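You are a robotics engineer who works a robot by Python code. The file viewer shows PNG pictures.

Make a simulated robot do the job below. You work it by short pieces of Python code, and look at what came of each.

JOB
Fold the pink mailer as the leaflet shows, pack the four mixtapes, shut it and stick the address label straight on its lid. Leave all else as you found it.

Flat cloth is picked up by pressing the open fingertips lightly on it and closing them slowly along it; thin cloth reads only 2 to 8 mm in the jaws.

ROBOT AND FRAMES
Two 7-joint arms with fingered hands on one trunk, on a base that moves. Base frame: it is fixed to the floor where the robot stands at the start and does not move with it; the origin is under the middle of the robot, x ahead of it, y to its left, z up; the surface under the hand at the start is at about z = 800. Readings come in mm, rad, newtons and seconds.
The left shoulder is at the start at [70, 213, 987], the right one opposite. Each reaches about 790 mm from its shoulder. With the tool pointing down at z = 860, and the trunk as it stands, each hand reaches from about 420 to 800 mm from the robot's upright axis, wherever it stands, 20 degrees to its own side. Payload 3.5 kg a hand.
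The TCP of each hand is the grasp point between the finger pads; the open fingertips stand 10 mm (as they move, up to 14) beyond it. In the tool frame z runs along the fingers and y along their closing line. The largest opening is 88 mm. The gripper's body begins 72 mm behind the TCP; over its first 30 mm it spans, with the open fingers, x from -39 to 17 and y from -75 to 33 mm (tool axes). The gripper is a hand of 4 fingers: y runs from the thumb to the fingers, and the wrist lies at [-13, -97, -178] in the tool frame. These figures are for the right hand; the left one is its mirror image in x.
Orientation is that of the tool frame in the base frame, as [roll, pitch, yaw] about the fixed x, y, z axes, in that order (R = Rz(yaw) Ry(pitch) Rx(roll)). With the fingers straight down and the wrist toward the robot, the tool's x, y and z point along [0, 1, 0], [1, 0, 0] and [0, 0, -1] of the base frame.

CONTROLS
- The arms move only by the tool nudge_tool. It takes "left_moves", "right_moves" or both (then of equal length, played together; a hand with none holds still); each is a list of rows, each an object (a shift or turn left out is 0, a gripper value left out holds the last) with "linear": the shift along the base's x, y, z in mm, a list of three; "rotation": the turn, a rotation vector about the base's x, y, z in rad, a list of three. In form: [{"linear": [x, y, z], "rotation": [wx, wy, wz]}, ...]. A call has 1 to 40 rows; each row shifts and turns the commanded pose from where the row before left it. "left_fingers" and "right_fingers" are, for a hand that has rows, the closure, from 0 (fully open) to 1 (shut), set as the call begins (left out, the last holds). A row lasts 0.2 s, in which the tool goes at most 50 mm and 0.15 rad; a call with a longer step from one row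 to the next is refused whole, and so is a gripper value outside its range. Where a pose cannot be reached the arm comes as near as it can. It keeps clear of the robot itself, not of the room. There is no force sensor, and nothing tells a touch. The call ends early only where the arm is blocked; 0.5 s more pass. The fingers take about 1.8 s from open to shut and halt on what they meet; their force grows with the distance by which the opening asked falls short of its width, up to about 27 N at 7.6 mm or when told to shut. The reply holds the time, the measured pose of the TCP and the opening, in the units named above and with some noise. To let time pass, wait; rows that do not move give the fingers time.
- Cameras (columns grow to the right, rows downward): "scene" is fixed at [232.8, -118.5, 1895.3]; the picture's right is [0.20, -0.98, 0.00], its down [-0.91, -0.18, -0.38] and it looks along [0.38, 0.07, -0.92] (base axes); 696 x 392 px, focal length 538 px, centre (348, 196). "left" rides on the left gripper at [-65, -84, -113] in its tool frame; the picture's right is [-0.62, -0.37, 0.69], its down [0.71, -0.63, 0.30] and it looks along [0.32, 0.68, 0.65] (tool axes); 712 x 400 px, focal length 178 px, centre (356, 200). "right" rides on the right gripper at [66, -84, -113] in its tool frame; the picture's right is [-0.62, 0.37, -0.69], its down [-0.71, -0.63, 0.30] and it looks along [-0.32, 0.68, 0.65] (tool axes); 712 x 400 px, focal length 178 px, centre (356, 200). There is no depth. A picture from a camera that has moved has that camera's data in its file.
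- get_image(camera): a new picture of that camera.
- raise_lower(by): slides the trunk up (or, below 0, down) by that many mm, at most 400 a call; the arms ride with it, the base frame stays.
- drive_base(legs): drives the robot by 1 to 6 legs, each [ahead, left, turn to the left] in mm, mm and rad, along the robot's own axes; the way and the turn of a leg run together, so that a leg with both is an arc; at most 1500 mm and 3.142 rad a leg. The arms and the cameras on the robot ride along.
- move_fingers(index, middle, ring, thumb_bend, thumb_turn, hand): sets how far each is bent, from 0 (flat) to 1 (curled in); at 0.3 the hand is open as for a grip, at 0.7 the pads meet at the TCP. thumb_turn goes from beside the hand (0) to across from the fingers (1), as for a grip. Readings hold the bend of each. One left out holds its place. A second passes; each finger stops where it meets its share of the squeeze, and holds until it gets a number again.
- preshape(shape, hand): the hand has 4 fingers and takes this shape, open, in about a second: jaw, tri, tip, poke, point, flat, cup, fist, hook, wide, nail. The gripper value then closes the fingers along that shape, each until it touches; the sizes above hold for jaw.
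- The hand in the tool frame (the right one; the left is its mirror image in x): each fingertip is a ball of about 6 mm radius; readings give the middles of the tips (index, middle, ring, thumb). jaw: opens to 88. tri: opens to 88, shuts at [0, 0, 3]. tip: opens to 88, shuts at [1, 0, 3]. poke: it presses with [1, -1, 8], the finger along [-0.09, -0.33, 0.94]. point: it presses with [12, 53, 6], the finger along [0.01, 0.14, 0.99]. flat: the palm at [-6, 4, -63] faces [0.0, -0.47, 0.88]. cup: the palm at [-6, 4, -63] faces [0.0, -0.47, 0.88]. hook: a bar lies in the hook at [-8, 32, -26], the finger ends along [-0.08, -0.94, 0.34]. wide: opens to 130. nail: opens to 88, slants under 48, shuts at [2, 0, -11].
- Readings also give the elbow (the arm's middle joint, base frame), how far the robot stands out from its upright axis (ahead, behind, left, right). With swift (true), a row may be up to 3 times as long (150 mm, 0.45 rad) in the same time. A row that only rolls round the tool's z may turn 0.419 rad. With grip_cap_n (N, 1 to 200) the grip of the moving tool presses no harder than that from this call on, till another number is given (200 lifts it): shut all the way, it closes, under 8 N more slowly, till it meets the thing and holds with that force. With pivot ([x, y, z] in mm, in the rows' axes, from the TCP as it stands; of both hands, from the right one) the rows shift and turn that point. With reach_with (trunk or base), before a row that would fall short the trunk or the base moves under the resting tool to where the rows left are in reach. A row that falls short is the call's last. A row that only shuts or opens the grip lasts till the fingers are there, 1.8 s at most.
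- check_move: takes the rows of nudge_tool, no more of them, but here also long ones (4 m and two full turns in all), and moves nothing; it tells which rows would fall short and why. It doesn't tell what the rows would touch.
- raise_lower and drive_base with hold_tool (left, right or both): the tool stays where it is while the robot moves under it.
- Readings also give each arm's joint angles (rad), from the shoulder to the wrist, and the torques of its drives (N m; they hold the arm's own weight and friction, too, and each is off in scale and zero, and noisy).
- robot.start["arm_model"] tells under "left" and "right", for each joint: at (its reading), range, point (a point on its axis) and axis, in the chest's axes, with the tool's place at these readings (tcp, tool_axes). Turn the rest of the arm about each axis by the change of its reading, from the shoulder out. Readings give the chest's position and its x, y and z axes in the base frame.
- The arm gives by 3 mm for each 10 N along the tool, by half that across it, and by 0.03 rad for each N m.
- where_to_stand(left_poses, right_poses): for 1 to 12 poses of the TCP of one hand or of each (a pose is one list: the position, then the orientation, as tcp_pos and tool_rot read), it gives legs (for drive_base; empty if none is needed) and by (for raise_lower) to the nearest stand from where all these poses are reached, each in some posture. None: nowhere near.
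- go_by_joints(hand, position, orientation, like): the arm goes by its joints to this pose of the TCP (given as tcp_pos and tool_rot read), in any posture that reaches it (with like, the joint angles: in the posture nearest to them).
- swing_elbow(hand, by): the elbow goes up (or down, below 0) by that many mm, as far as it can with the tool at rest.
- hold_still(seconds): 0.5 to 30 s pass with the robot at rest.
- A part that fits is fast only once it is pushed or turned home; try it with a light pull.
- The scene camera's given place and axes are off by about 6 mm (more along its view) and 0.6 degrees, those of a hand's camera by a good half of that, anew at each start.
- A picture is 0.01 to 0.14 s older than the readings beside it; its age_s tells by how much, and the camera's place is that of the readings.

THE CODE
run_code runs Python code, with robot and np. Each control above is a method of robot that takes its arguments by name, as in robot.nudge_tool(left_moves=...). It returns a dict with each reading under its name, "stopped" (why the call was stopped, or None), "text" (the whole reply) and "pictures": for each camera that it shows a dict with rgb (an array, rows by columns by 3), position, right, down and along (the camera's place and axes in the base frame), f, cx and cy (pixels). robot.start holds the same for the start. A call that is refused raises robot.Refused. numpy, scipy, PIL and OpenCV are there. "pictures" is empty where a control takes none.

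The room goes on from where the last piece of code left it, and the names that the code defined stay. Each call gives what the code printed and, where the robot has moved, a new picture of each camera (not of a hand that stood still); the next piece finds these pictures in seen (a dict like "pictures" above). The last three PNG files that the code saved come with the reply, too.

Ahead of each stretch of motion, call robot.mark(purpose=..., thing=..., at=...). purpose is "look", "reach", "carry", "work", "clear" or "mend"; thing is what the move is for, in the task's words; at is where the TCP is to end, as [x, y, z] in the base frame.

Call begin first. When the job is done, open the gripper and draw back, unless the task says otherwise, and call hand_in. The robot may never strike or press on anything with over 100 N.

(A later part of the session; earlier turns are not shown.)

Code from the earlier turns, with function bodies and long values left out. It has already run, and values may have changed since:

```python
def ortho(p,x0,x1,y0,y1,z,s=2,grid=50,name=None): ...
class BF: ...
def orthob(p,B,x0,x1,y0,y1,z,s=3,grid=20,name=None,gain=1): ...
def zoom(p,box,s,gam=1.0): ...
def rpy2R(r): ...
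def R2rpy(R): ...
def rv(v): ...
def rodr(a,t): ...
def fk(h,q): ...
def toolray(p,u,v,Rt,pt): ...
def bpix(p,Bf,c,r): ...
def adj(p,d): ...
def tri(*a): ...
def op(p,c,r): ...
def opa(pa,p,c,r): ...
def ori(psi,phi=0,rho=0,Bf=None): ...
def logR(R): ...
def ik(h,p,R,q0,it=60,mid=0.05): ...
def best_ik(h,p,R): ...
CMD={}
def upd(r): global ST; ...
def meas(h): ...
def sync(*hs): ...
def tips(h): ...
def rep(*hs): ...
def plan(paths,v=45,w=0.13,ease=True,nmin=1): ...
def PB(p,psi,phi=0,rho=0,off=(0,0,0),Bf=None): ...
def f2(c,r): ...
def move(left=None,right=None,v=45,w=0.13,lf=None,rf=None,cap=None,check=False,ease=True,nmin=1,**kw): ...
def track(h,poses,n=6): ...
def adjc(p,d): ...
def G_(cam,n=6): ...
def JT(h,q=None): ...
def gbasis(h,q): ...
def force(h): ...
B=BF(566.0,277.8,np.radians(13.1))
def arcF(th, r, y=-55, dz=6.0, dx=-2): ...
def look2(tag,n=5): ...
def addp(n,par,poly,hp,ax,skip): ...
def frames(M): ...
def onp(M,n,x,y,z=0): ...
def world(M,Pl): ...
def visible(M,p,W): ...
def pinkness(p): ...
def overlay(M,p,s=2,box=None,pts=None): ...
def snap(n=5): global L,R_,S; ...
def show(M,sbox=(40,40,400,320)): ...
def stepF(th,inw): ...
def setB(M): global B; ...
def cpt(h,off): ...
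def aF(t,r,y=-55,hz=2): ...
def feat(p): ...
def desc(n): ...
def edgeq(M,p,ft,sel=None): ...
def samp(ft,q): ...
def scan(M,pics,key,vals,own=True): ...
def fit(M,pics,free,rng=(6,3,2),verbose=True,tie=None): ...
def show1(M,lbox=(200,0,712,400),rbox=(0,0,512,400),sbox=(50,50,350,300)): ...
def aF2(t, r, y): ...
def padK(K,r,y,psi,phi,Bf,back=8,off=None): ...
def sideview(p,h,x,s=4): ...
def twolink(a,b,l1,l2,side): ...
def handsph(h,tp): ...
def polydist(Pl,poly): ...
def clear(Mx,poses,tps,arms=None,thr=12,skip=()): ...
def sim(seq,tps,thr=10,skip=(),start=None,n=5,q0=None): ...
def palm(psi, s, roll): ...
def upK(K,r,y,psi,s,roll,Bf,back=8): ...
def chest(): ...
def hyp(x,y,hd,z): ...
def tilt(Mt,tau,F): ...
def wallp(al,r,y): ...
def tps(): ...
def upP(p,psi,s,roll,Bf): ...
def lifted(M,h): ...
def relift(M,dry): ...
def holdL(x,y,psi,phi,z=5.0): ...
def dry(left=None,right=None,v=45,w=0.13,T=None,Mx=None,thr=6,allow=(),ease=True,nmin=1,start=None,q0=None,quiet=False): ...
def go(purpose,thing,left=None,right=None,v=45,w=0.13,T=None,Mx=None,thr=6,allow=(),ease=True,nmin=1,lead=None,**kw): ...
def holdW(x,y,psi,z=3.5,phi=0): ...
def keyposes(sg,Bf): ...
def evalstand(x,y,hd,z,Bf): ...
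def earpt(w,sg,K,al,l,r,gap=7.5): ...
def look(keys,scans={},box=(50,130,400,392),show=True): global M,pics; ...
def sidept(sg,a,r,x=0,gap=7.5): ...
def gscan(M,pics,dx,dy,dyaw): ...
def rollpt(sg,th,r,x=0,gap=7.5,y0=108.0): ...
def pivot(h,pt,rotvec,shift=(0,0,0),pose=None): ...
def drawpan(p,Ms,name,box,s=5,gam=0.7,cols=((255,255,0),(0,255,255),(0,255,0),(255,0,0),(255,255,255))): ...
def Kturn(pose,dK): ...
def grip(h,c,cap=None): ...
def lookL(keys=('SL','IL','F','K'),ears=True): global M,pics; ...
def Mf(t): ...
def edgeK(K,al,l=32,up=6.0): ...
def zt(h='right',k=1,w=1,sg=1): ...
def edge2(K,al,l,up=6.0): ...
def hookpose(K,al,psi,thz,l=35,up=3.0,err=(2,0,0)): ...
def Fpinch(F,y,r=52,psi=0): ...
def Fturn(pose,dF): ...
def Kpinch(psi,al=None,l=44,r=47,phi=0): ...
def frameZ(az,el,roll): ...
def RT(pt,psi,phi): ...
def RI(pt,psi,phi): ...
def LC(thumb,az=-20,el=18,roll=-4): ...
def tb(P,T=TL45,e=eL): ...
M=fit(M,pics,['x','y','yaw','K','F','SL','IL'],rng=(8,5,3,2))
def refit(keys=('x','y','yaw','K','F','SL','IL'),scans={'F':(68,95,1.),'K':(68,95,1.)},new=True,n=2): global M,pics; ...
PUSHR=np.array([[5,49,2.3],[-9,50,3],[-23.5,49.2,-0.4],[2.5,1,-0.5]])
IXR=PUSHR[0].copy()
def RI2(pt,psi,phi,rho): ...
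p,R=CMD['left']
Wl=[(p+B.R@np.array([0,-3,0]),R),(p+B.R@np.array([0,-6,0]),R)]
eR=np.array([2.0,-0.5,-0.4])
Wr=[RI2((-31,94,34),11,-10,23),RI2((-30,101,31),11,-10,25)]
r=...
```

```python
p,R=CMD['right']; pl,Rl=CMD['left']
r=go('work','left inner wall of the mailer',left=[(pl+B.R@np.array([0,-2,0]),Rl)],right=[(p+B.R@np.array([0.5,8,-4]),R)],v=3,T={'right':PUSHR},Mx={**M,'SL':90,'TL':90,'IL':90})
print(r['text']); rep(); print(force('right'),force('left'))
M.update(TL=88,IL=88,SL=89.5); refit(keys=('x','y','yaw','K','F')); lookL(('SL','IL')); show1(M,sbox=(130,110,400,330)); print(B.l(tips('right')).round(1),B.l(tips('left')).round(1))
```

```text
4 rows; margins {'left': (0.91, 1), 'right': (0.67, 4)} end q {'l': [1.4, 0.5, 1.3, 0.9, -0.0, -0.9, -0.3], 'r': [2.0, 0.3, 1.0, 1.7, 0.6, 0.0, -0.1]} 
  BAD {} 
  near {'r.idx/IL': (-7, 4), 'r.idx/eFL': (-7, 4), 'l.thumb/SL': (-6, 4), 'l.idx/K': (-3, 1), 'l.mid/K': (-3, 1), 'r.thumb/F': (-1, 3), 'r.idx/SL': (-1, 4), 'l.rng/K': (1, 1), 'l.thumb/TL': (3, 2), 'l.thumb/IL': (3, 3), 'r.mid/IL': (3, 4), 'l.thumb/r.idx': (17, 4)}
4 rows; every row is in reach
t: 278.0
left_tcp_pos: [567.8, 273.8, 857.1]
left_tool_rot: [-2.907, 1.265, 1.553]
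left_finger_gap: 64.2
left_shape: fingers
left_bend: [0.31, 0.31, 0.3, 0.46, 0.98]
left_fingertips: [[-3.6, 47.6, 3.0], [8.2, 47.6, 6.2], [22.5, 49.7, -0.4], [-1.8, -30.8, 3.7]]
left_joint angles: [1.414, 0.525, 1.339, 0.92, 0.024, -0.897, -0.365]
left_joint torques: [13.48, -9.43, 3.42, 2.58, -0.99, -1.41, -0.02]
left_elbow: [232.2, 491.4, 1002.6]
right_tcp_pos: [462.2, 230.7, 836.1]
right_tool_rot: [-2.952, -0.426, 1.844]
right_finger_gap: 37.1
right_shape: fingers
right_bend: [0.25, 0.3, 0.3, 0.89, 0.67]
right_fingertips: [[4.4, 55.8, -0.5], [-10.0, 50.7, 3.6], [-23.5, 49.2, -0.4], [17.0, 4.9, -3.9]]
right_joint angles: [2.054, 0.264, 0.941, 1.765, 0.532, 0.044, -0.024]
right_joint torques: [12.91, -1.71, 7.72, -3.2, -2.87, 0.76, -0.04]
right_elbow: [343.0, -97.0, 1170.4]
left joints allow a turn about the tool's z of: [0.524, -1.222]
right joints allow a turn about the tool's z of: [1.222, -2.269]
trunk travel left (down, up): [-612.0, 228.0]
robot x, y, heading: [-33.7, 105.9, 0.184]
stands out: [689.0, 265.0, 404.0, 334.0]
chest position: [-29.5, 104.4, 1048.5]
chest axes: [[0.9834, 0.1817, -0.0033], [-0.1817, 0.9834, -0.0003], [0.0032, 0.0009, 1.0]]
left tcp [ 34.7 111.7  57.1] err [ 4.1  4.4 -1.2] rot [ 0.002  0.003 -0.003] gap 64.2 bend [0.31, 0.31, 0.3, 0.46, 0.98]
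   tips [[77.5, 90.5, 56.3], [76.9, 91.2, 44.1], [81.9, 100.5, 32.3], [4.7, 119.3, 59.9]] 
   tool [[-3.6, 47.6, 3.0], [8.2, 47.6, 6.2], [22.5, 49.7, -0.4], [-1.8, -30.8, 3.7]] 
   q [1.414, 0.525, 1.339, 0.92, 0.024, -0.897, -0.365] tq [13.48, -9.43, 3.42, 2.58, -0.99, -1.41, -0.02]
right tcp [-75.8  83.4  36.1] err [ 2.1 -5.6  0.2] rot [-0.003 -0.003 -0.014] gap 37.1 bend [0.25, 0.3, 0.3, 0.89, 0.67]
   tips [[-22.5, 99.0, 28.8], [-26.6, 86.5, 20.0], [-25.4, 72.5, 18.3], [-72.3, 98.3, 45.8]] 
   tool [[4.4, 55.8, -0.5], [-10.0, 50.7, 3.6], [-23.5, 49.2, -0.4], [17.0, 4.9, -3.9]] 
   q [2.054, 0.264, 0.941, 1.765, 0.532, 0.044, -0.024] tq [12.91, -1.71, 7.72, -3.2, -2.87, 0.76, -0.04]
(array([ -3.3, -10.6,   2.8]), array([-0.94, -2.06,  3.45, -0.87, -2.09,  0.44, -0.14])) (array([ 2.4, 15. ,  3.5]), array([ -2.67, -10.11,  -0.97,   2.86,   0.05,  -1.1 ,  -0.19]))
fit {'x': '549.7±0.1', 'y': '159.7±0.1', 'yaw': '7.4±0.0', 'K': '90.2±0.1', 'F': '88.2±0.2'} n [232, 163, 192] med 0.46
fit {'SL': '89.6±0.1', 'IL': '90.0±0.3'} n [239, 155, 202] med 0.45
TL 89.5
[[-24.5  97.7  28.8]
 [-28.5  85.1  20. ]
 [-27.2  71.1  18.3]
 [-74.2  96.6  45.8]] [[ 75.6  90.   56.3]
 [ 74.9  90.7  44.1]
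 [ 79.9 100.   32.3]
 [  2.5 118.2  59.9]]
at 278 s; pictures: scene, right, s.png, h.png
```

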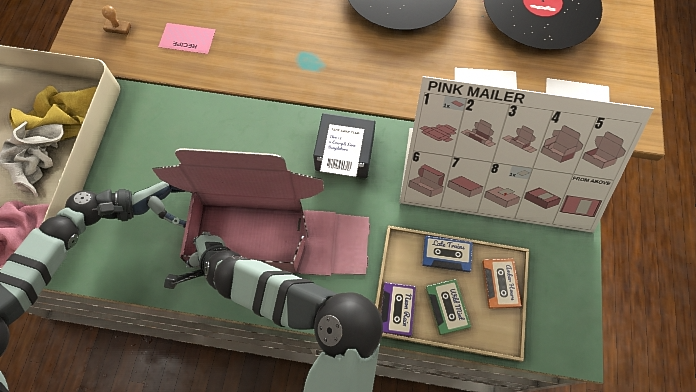

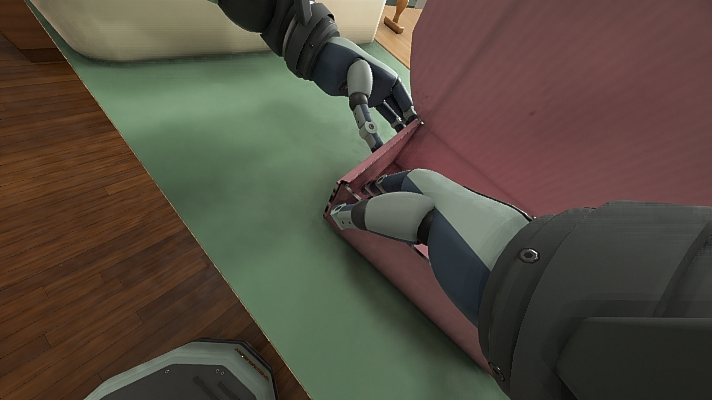

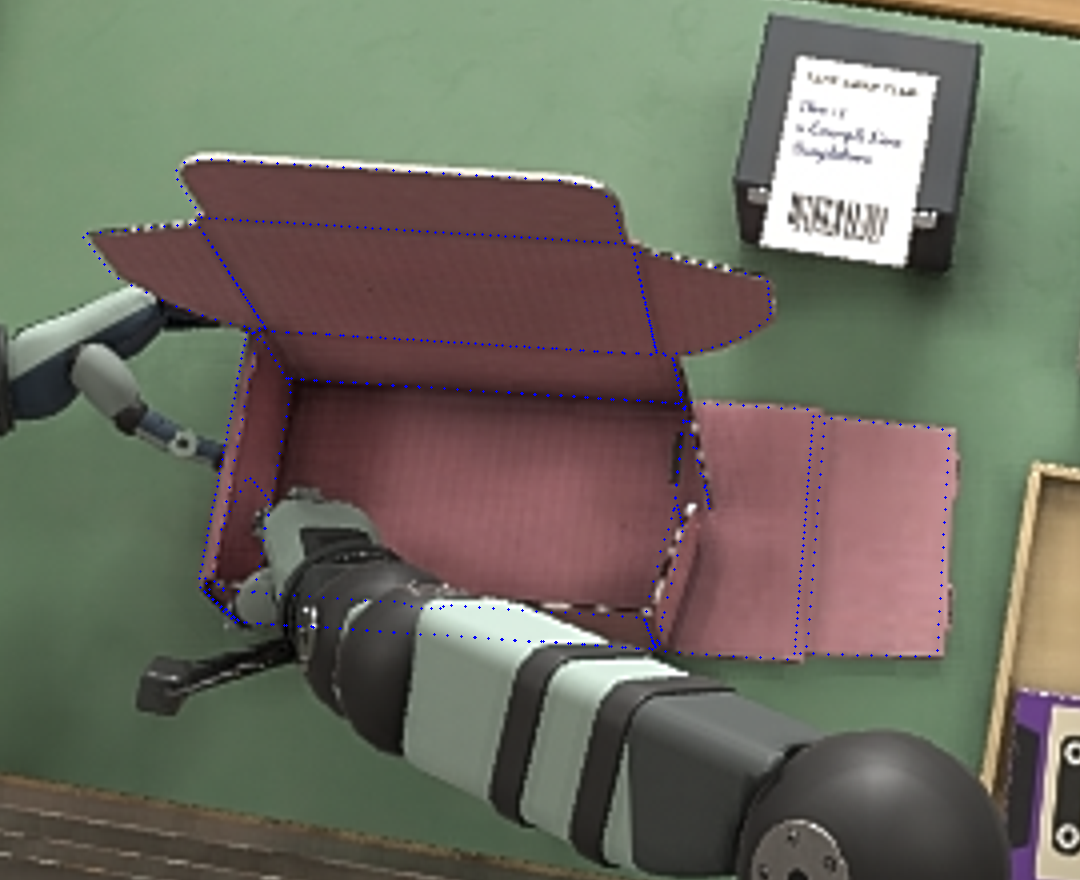

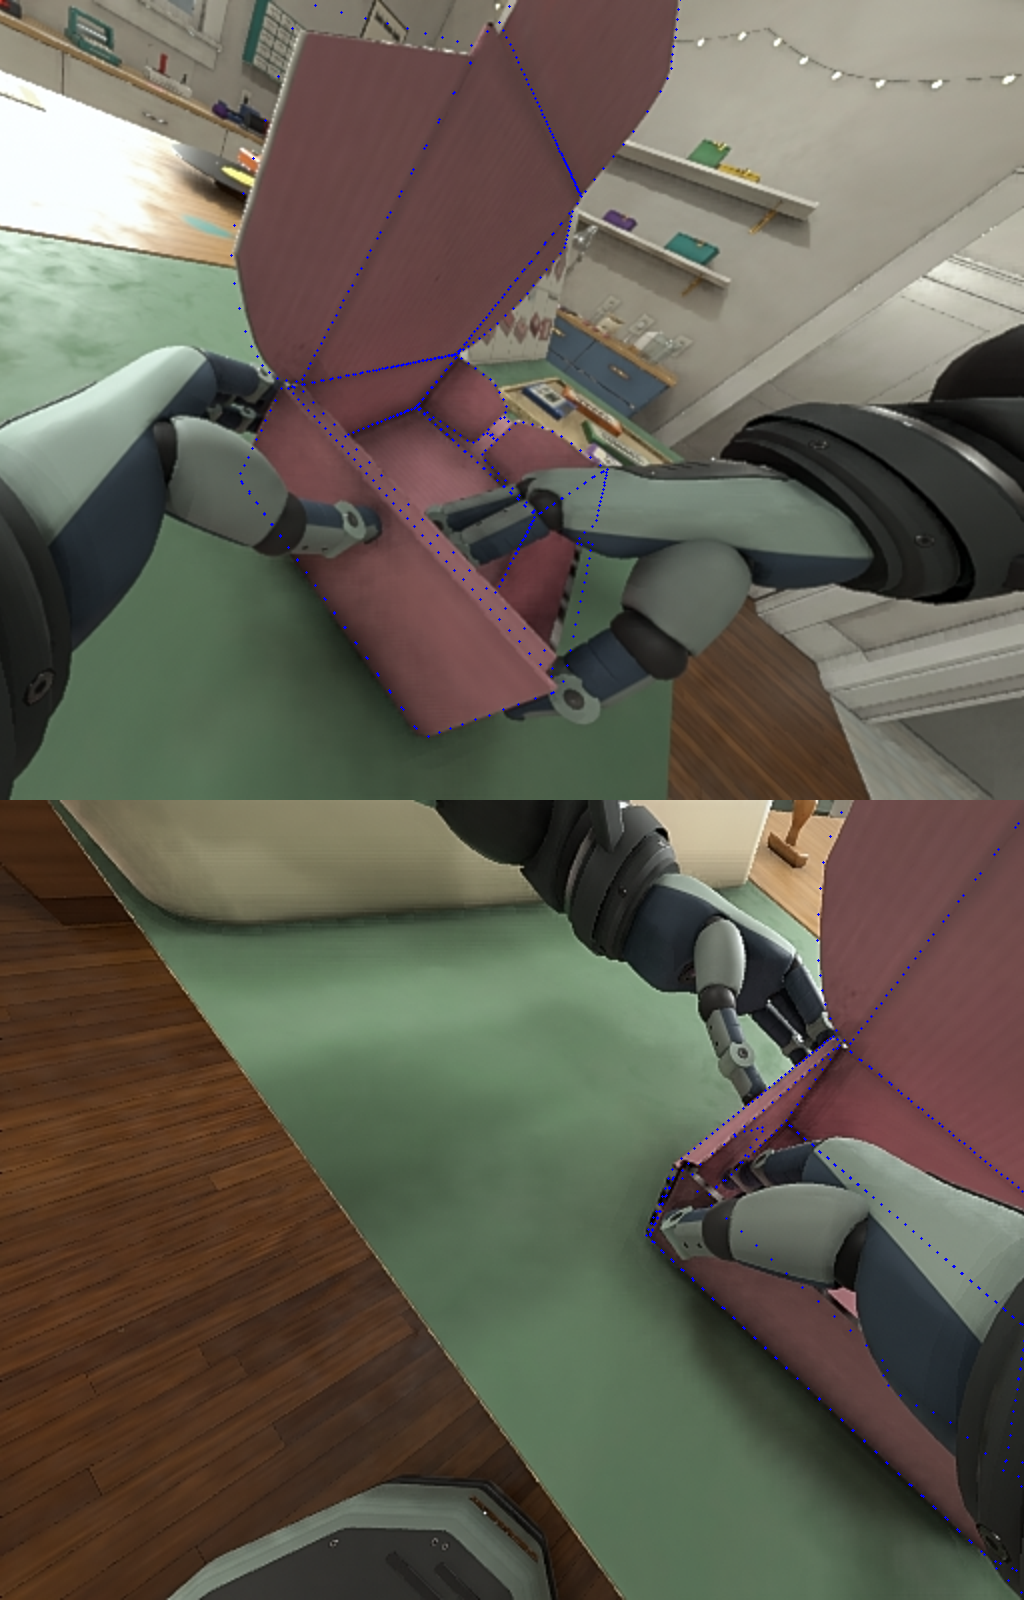

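```python
p,R=CMD['right']
r=go('work','left inner wall of the mailer',right=[(p+B.R@np.array([0,1.0,-5]),R)],v=2.5,T={'right':PUSHR},Mx={**M,'SL':90,'TL':90,'IL':90})
print(force('right'),force('left')); rep('right')
A0=snap()
p,R=CMD['right']
go('work','left inner wall of the mailer',right=[(p+B.R@np.array([0,-10,0]),R),(p+B.R@np.array([-1,-22,3]),R)],v=6,T={'right':PUSHR},Mx={**M,'SL':90,'TL':90,'IL':90})
rep(); print(force('right'),force('left'))
refit(keys=('x','y','yaw','K','F')); lookL(('SL','IL')); show1(M,sbox=(130,110,400,330)); print(B.l(tips('right')).round(1),B.l(tips('left')).round(1))
```

```text
3 rows; margins {'right': (0.66, 1)} end q {'r': [2.0, 0.3, 1.0, 1.7, 0.5, 0.0, -0.1]} 
  BAD {} 
  near {'r.idx/IL': (-7, 2), 'r.idx/eFL': (-6, 2), 'r.idx/SL': (-1, 2), 'r.thumb/F': (1, 1), 'r.mid/IL': (3, 2), 'l.thumb/r.idx': (17, 1)}
3 rows; every row is in reach
(array([ -3. , -11.1,   5. ]), array([-1.77, -2.97,  2.91, -1.05, -1.88,  0.15, -0.24])) (array([ 2.3, 14.7,  3.6]), array([-2.8 , -9.68, -0.93,  3.1 ,  0.03, -1.03, -0.18]))
right tcp [-77.4  82.4  31.4] err [ 2.5 -5.9  0.5] rot [-0.002 -0.006 -0.017] gap 38.3 bend [0.24, 0.3, 0.3, 0.89, 0.66]
   tips [[-22.8, 98.1, 23.9], [-28.2, 85.6, 15.5], [-26.9, 71.6, 13.8], [-74.6, 98.7, 40.7]] 
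   tool [[4.0, 57.2, -0.5], [-10.0, 50.7, 3.6], [-23.5, 49.2, -0.4], [18.2, 4.6, -2.9]] 
   q [2.044, 0.258, 0.935, 1.763, 0.527, 0.056, -0.024] tq [12.14, -2.6, 7.17, -3.34, -2.66, 0.47, -0.14]
5 rows; margins {'right': (0.66, 1)} end q {'r': [2.0, 0.3, 1.0, 1.8, 0.6, 0.0, -0.1]} 
  BAD {} 
  near {'r.idx/IL': (-6, 1), 'r.idx/eFL': (-3, 1), 'r.thumb/F': (1, 1), 'r.idx/SL': (2, 1), 'l.thumb/r.idx': (20, 1)}
5 rows; every row is in reach
left tcp [ 29.7 105.7  55.9] err [ 1.2 -0.8 -2.4] rot [0.003 0.002 0.001] gap 63.6 bend [0.31, 0.31, 0.3, 0.54, 0.97]
   tips [[72.8, 85.0, 55.1], [72.4, 85.4, 42.7], [77.1, 95.0, 31.1], [0.2, 112.1, 61.2]] 
   tool [[-3.6, 47.6, 3.0], [8.4, 48.0, 6.4], [22.5, 49.7, -0.4], [-4.4, -30.1, 3.5]] 
   q [1.412, 0.529, 1.34, 0.948, 0.023, -0.871, -0.365] tq [13.57, 0.03, 3.33, 0.28, -0.89, -0.5, -0.02]
right tcp [-79.2  65.3  32.6] err [ 1.7 -0.9 -1.3] rot [-0.001  0.003  0.001] gap 37.5 bend [0.24, 0.3, 0.3, 0.88, 0.66]
   tips [[-25.3, 86.0, 26.7], [-30.2, 69.5, 16.3], [-28.7, 55.5, 14.5], [-75.3, 83.1, 42.7]] 
   tool [[8.5, 57.4, -0.8], [-10.0, 50.7, 3.6], [-23.5, 49.2, -0.4], [19.6, 6.1, -3.4]] 
   q [2.059, 0.314, 0.915, 1.796, 0.506, 0.035, -0.066] tq [15.13, 0.8, 5.18, -3.83, -0.8, 0.76, -0.08]
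(array([-1.8,  1. , -2.7]), array([ 1.43,  0.78,  0.89, -1.6 ,  0.  ,  0.47, -0.18])) (array([1.4, 1.1, 2.6]), array([-2.51, -0.65, -1.15,  0.51,  0.18, -0.19, -0.19]))
fit {'x': '552.9±0.2', 'y': '151.8±0.1', 'yaw': '9.6±0.1', 'K': '89.4±0.1', 'F': '92.6±0.2'} n [249, 170, 174] med 0.53
fit {'SL': '89.4±0.1', 'IL': '88.9±0.3'} n [234, 158, 183] med 0.50
TL 88.2377415462773
[[-23.8  95.2  26.7]
 [-29.3  78.8  16.3]
 [-28.4  64.8  14.5]
 [-73.8  94.1  42.7]] [[ 74.2  90.3  55.1]
 [ 73.8  90.8  42.7]
 [ 78.9 100.2  31.1]
 [  2.7 120.2  61.2]]
at 280 s; pictures: scene, right, left, s.png, h.png
```

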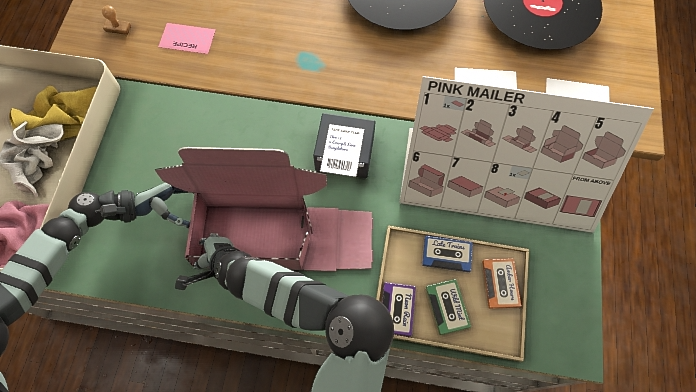

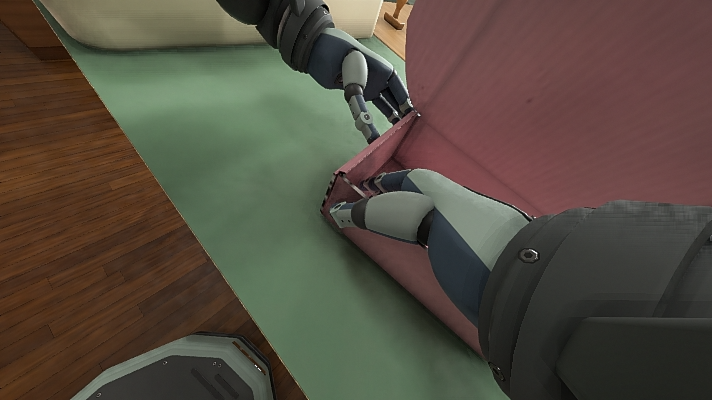

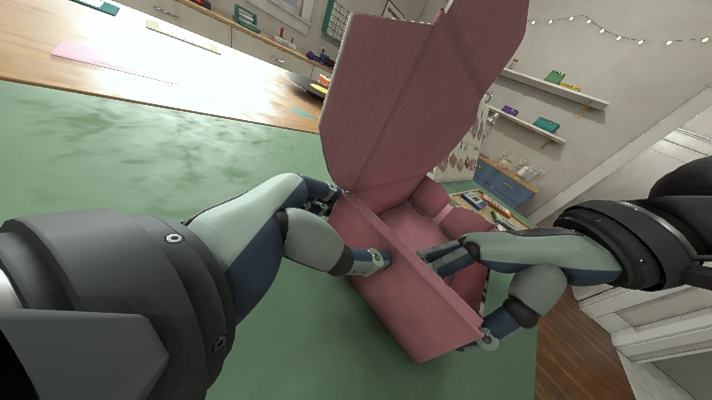

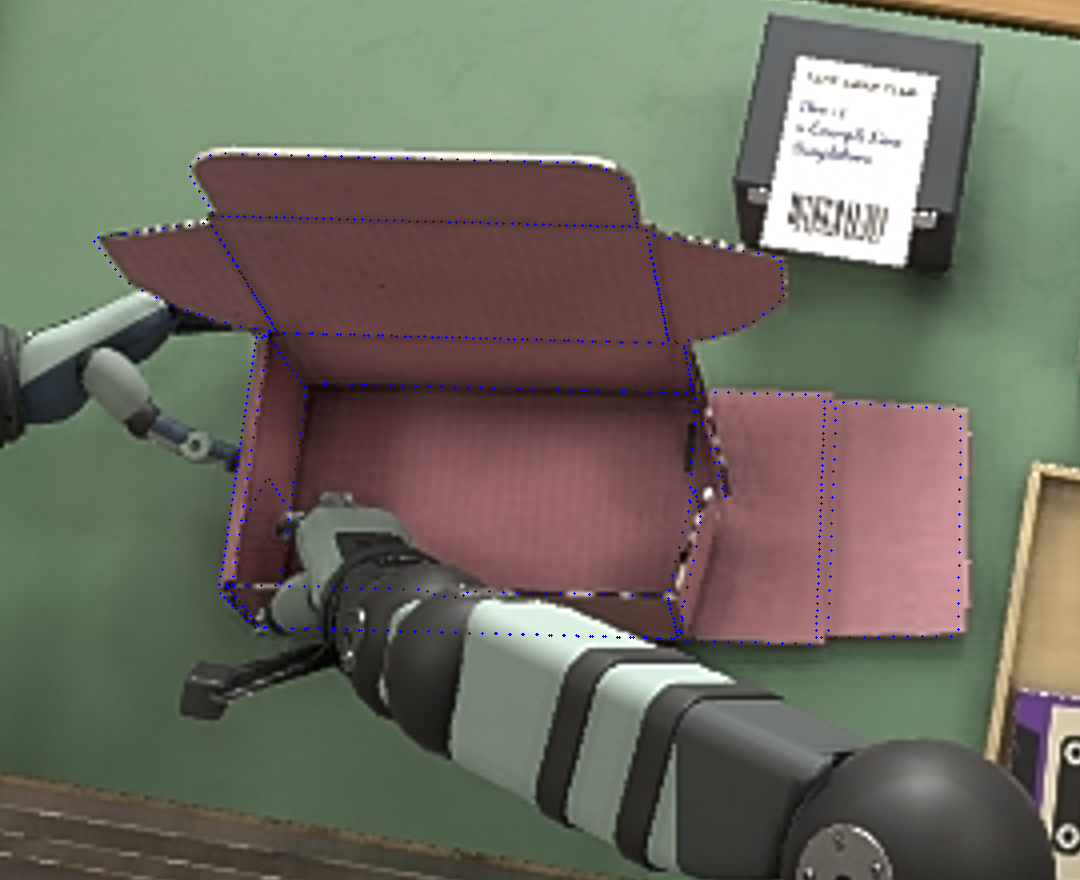

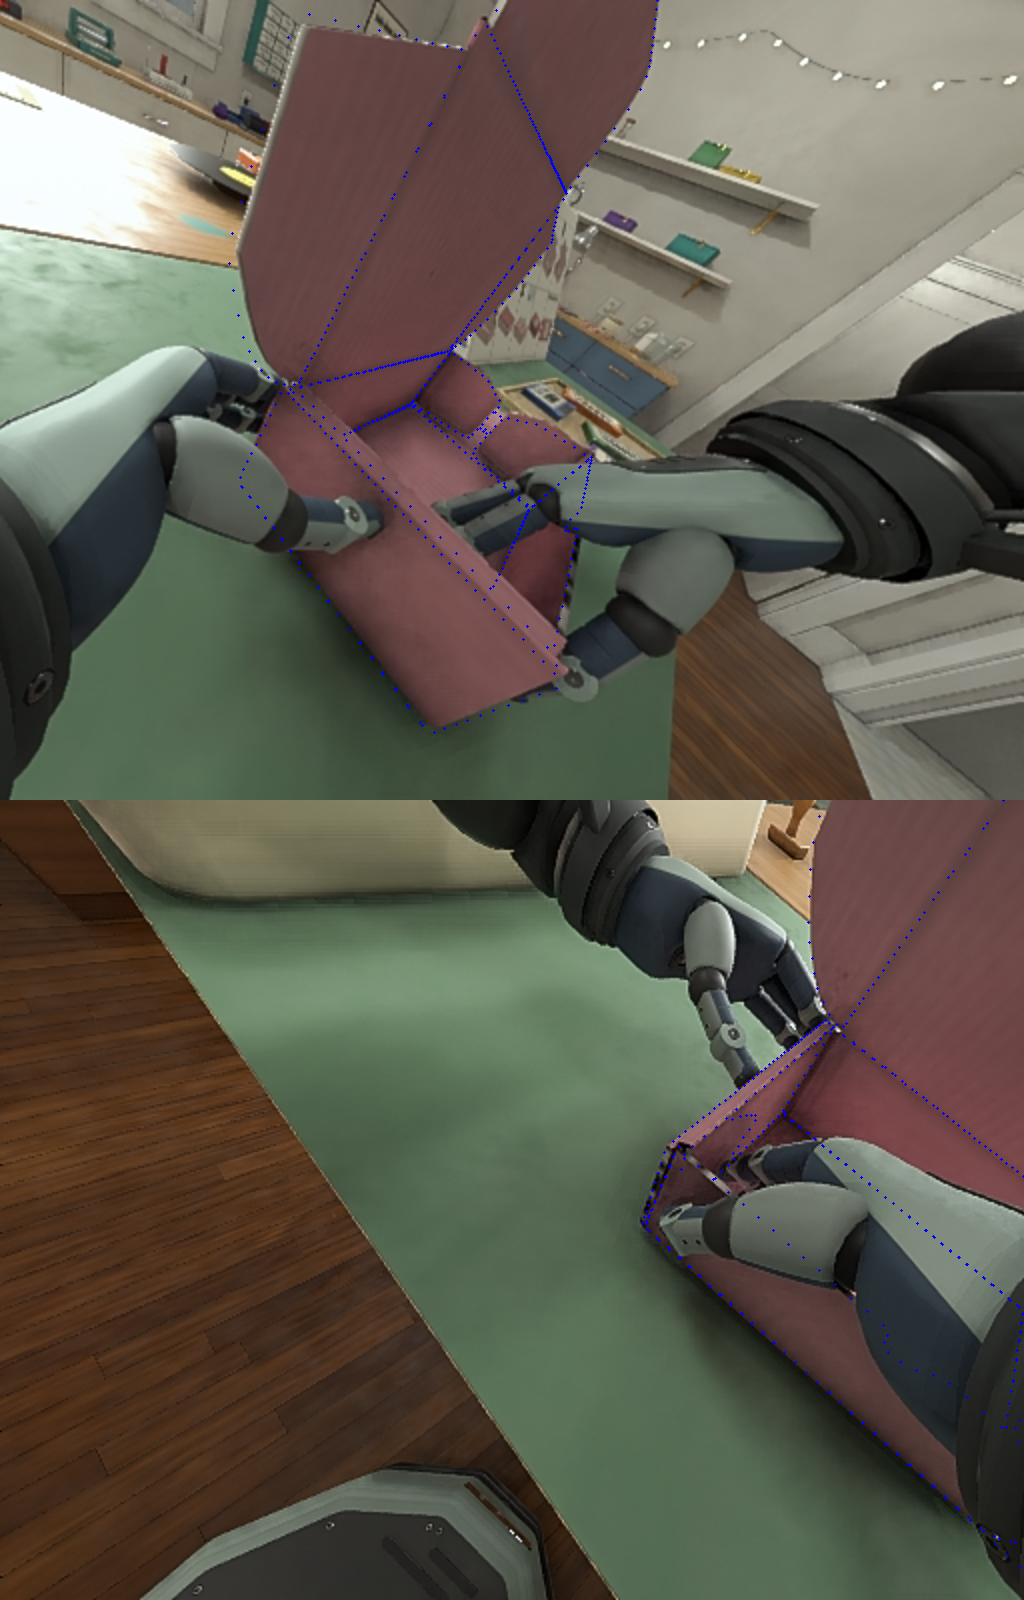

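```python
thw=tips('right')[3]
pd=pivot('right',thw,np.array([0,0,-np.radians(17)]),shift=(0,0,1))
go('work','left inner wall of the mailer',right=[pd],w=0.1,Mx={**M,'SL':90,'TL':90,'IL':90})
rep(); print(force('right'),force('left'))
refit(keys=('x','y','yaw','K','F')); M.update(TL=83,IL=83); lookL(('SL','IL')); show1(M,sbox=(130,110,400,330)); print(B.l(tips('right')).round(1),B.l(tips('left')).round(1))
```

```text
4 rows; margins {'right': (0.64, 4)} end q {'r': [2.1, 0.3, 1.0, 1.9, 0.7, 0.2, 0.3]} 
  BAD {} 
  near {'r.thumb/F': (0, 1), 'r.palm/F': (1, 4), 'r.idx/IL': (2, 1), 'r.rng/F': (3, 4)}
4 rows; every row is in reach
left tcp [ 31.8 113.1  55.7] err [ 1.  -0.5 -2.6] rot [0.002 0.003 0.002] gap 63.1 bend [0.31, 0.31, 0.3, 0.54, 0.97]
   tips [[74.0, 90.7, 54.9], [73.7, 91.2, 42.5], [78.7, 100.6, 30.9], [2.5, 120.5, 61.0]] 
   tool [[-3.6, 47.6, 3.0], [8.4, 48.0, 6.4], [22.5, 49.7, -0.4], [-4.4, -30.1, 3.5]] 
   q [1.412, 0.529, 1.34, 0.946, 0.023, -0.871, -0.365] tq [13.8, -1.33, 3.31, -0.14, -0.86, -0.68, -0.01]
right tcp [-82.7  80.7  32.5] err [ 2.   0.7 -2.4] rot [-0.005  0.003  0.004] gap 32.3 bend [0.27, 0.3, 0.3, 0.86, 0.66]
   tips [[-29.1, 84.8, 27.0], [-35.0, 68.6, 16.2], [-38.2, 54.9, 14.5], [-73.3, 95.5, 41.7]] 
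   tool [[9.9, 53.1, 0.2], [-10.0, 50.7, 3.6], [-23.5, 49.2, -0.4], [18.5, 6.2, -3.0]] 
   q [2.089, 0.237, 0.953, 1.874, 0.682, 0.201, 0.325] tq [14.22, 1.08, 4.76, -3.91, -0.3, 0.81, 0.06]
(array([-1.5,  1. , -1.8]), array([ 0.85,  0.56,  0.72, -1.61,  0.26,  0.33, -0.04])) (array([1.6, 2.5, 2.6]), array([-2.29, -2.01, -1.16,  0.09,  0.21, -0.37, -0.18]))
fit {'x': '555.0±0.1', 'y': '151.5±0.1', 'yaw': '10.0±0.1', 'K': '90.7±0.1', 'F': '92.5±0.2'} n [281, 210, 177] med 0.56
fit {'SL': '89.3±0.1', 'IL': '81.7±0.3'} n [280, 207, 191] med 0.53
TL 83.0
[[-30.4  85.7  27. ]
 [-36.5  69.6  16.2]
 [-39.7  55.9  14.5]
 [-74.6  96.7  41.7]] [[ 72.8  90.8  54.9]
 [ 72.5  91.2  42.5]
 [ 77.5 100.6  30.9]
 [  1.5 121.1  61. ]]
at 282 s; pictures: scene, right, s.png, h.png
```

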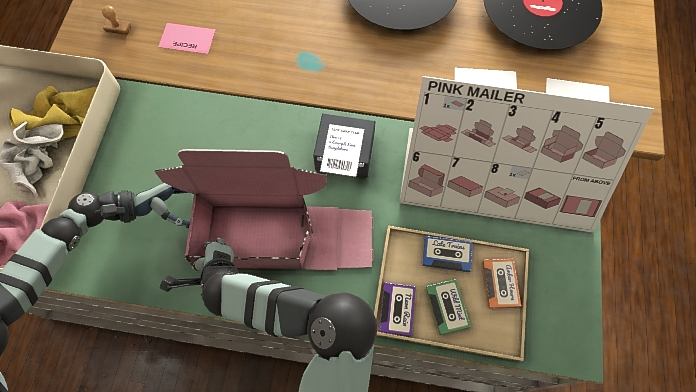

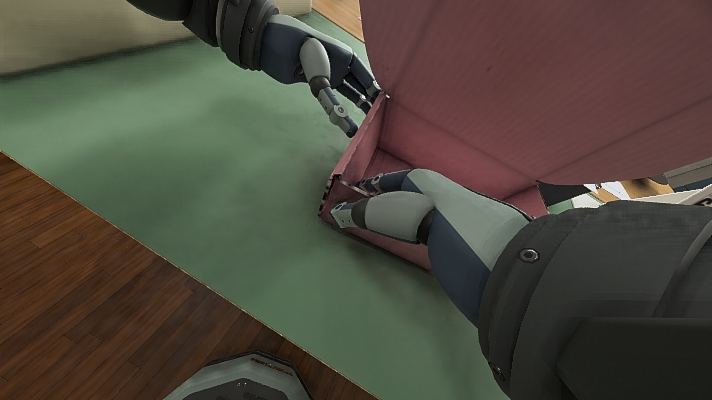

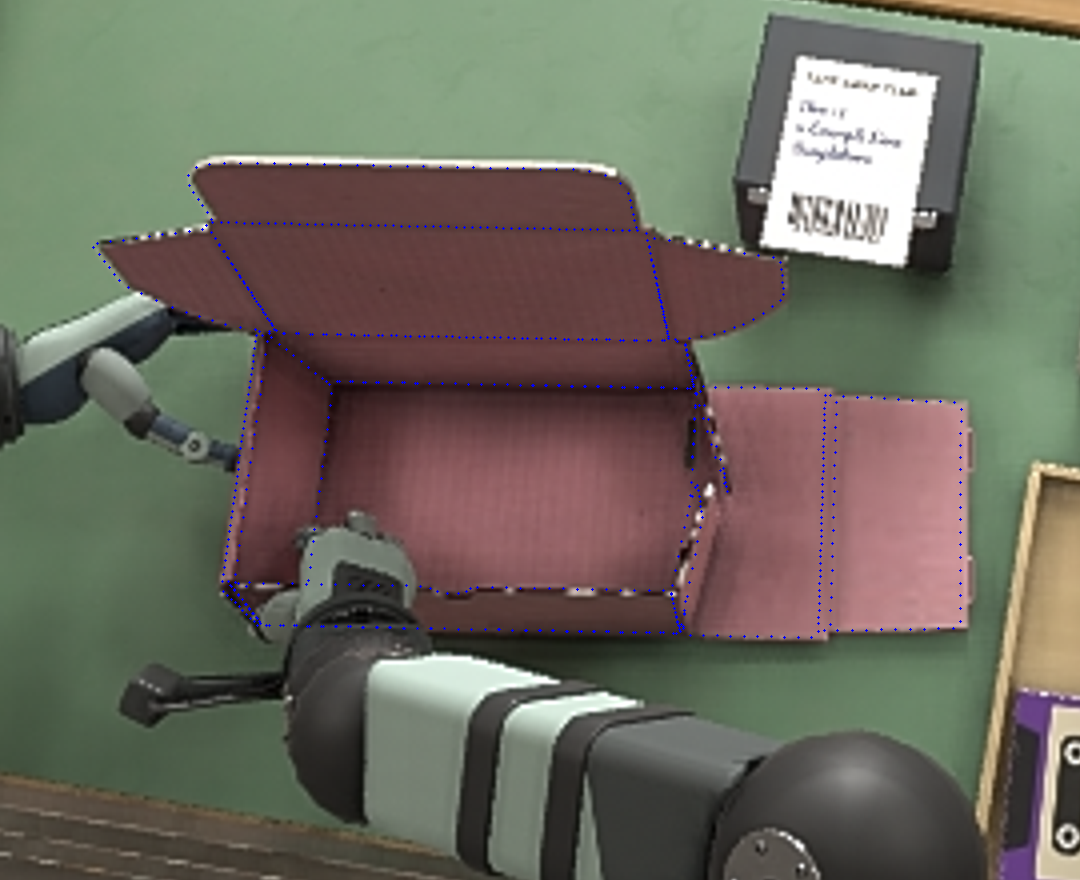

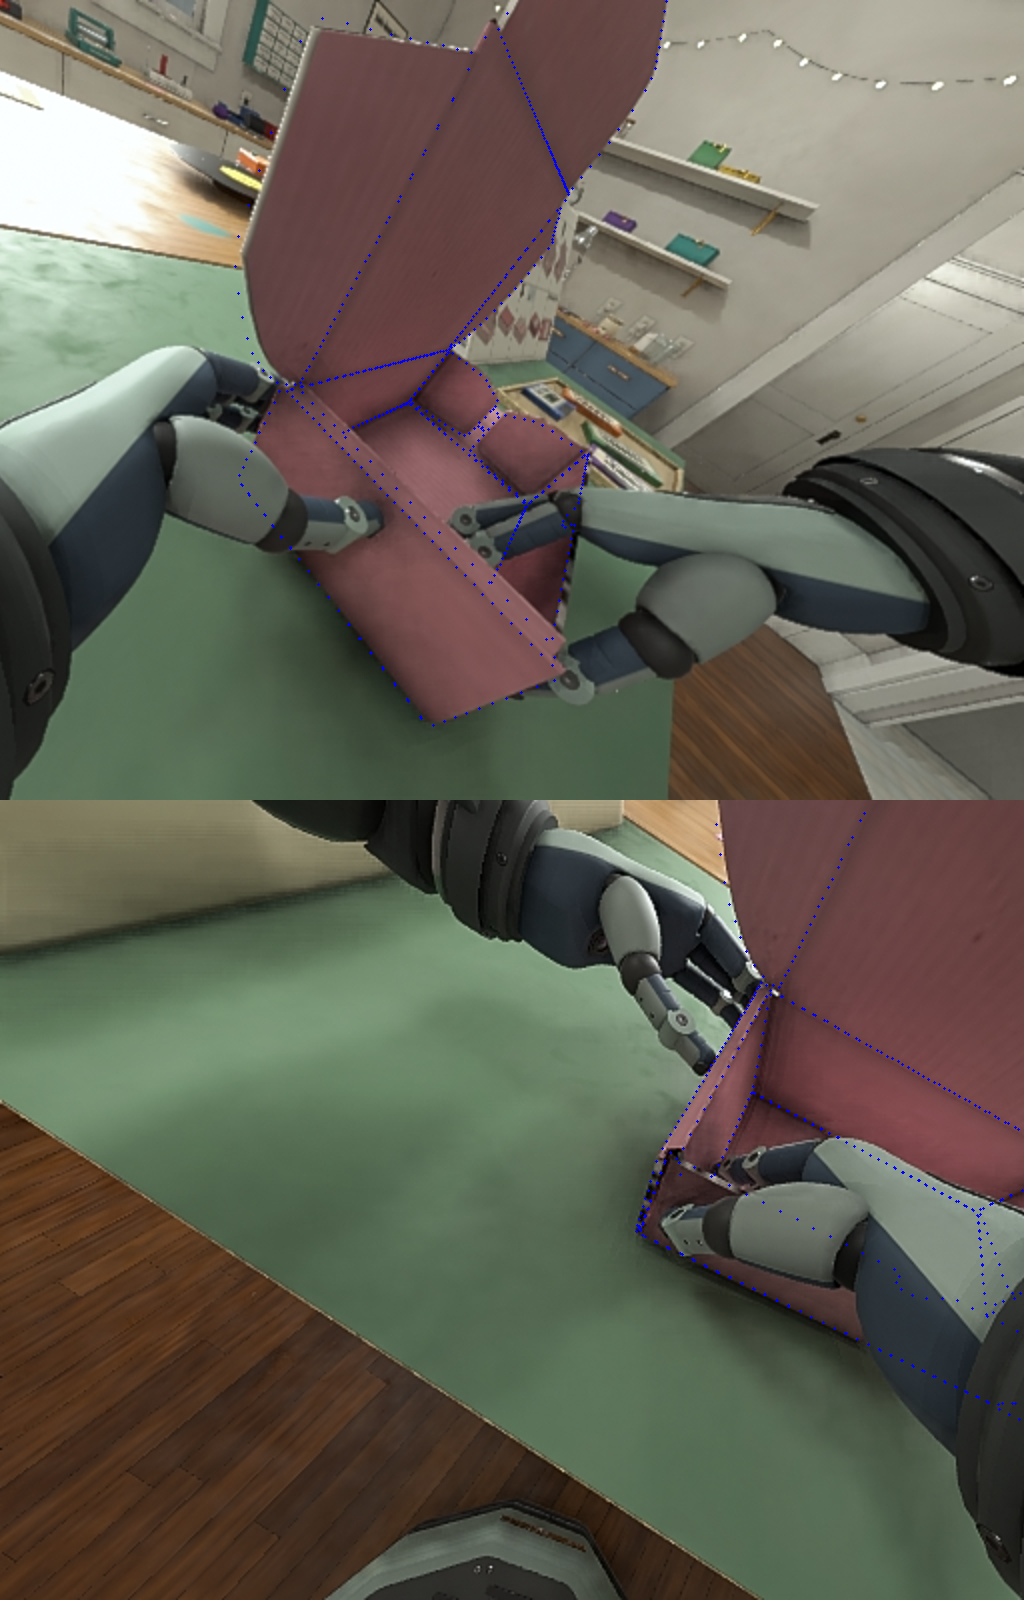

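```python
PUSHR=np.array([[5,51,1.5],[-10,50.7,3.6],[-23.5,49.2,-0.4],[17,6,-3]]); IXR=PUSHR[0].copy(); eR=np.array([2.0,-0.5,-1.0])
print(tb(CMD['right'],PUSHR,eR))
Wr=[RI2((-29,97,23),8,-14,21),RI2((-29,101,19),9,-16,20),RI2((-29,101,13.5),9,-17,20)]
for P in Wr: print(tb(P,PUSHR,eR))
dry(right=Wr,v=4,T={'right':PUSHR},Mx={**M,'SL':90,'TL':90,'IL':90},thr=10)
```

```text
[[-33.0, 81.0, 26.0], [-36.0, 68.0, 18.0], [-40.0, 55.0, 16.0], [-75.0, 94.0, 43.0]]
[[-29.0, 97.0, 23.0], [-29.0, 84.0, 16.0], [-29.0, 69.0, 15.0], [-72.0, 101.0, 42.0]]
[[-29.0, 101.0, 19.0], [-29.0, 87.0, 12.0], [-29.0, 73.0, 12.0], [-71.0, 104.0, 39.0]]
[[-29.0, 101.0, 14.0], [-29.0, 87.0, 7.0], [-29.0, 73.0, 6.0], [-71.0, 104.0, 35.0]]
5 rows; margins {'right': (0.6, 4)} end q {'r': [2.0, 0.2, 1.0, 1.6, 0.7, -0.1, -0.0]} 
  BAD {} 
  near {'r.idx/IL': (-6, 4), 'r.thumb/F': (-3, 3), 'r.idx/eFL': (-3, 4), 'r.thumb/SL': (-1, 4), 'r.rng/base': (-1, 5), 'r.mid/base': (-1, 5), 'r.thumb/eFL': (0, 4), 'r.thumb/IL': (1, 3), 'r.idx/SL': (2, 4), 'r.palm/F': (5, 1), 'r.idx/base': (6, 5), 'l.thumb/r.idx': (24, 4)}
at 282 s; pictures: none, as the robot has not moved
```

```python
Wr=[RI2((-29,97,23),14,-14,21),RI2((-29,101,19),17,-16,20),RI2((-29,101,13.0),17,-17,20)]
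for P in Wr: print(tb(P,PUSHR,eR))
go('work','left inner wall of the mailer',right=Wr,v=[6,4,3],T={'right':PUSHR},Mx={**M,'SL':90,'TL':90,'IL':90})
rep(); print(force('right'),force('left'))
M.update(TL=88,IL=88); refit(keys=('x','y','yaw','K','F')); lookL(('SL','IL')); show1(M,sbox=(130,110,400,330)); print(B.l(tips('right')).round(1),B.l(tips('left')).round(1))
```

```text
[[-29.0, 97.0, 23.0], [-28.0, 84.0, 16.0], [-26.0, 70.0, 15.0], [-72.0, 96.0, 42.0]]
[[-29.0, 101.0, 19.0], [-27.0, 88.0, 12.0], [-25.0, 74.0, 12.0], [-71.0, 98.0, 39.0]]
[[-29.0, 101.0, 13.0], [-27.0, 88.0, 6.0], [-25.0, 74.0, 6.0], [-71.0, 98.0, 34.0]]
7 rows; margins {'right': (0.62, 6)} end q {'r': [2.0, 0.2, 1.0, 1.6, 0.6, -0.2, -0.2]} 
  BAD {} 
  near {'r.idx/IL': (-6, 5), 'r.thumb/F': (-3, 5), 'r.idx/eFL': (-3, 5), 'r.rng/base': (-1, 7), 'r.mid/base': (-1, 7), 'r.thumb/IL': (1, 5), 'r.idx/SL': (2, 5), 'l.thumb/r.idx': (22, 5)}
7 rows; every row is in reach
left tcp [ 32.2 114.1  56.7] err [ 2.6  0.1 -1.6] rot [0.004 0.003 0.002] gap 63.6 bend [0.31, 0.3, 0.3, 0.53, 0.97]
   tips [[76.2, 91.6, 56.5], [74.6, 93.2, 43.7], [79.1, 101.3, 31.8], [3.0, 121.8, 62.0]] 
   tool [[-4.0, 49.2, 1.9], [8.5, 48.0, 4.9], [22.5, 49.7, -0.4], [-4.4, -30.1, 3.5]] 
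   q [1.412, 0.525, 1.34, 0.932, 0.024, -0.88, -0.365] tq [13.66, -5.05, 3.41, 1.35, -0.92, -1.41, -0.02]
right tcp [-72.8  80.2  31.6] err [ 3.4 -2.1  3. ] rot [-0.002 -0.009 -0.016] gap 32.0 bend [0.3, 0.3, 0.31, 0.82, 0.66]
   tips [[-30.0, 102.6, 17.4], [-25.7, 85.2, 10.7], [-22.7, 71.7, 10.1], [-72.4, 99.1, 39.2]] 
   tool [[9.1, 49.4, 3.4], [-10.0, 50.7, 3.6], [-23.2, 50.0, -0.3], [20.0, 3.2, -2.2]] 
   q [2.068, 0.197, 0.888, 1.613, 0.552, -0.213, -0.155] tq [11.21, -1.36, 4.29, -3.07, -1.2, 0.69, 0.01]
(array([-4.1, -6.4,  8.4]), array([-3.08, -1.97,  0.39, -0.42, -0.56,  0.54, -0.07])) (array([4.1, 7.6, 2.3]), array([-2.47, -5.73, -1.02,  1.6 ,  0.14, -1.1 , -0.19]))
fit {'x': '553.6±0.1', 'y': '154.2±0.1', 'yaw': '8.9±0.0', 'K': '90.9±0.1', 'F': '93.1±0.2'} n [272, 157, 200] med 0.52
fit {'SL': '89.2±0.1', 'IL': '90.7±0.3'} n [281, 160, 215] med 0.50
TL 89.5
[[-31.1  99.1  17.4]
 [-26.4  81.9  10.7]
 [-23.2  68.5  10.1]
 [-73.5  94.8  39.2]] [[ 75.3  90.3  56.5]
 [ 73.7  91.9  43.7]
 [ 78.  100.1  31.8]
 [  1.5 119.   62. ]]
at 283 s; pictures: scene, right, s.png, h.png
```

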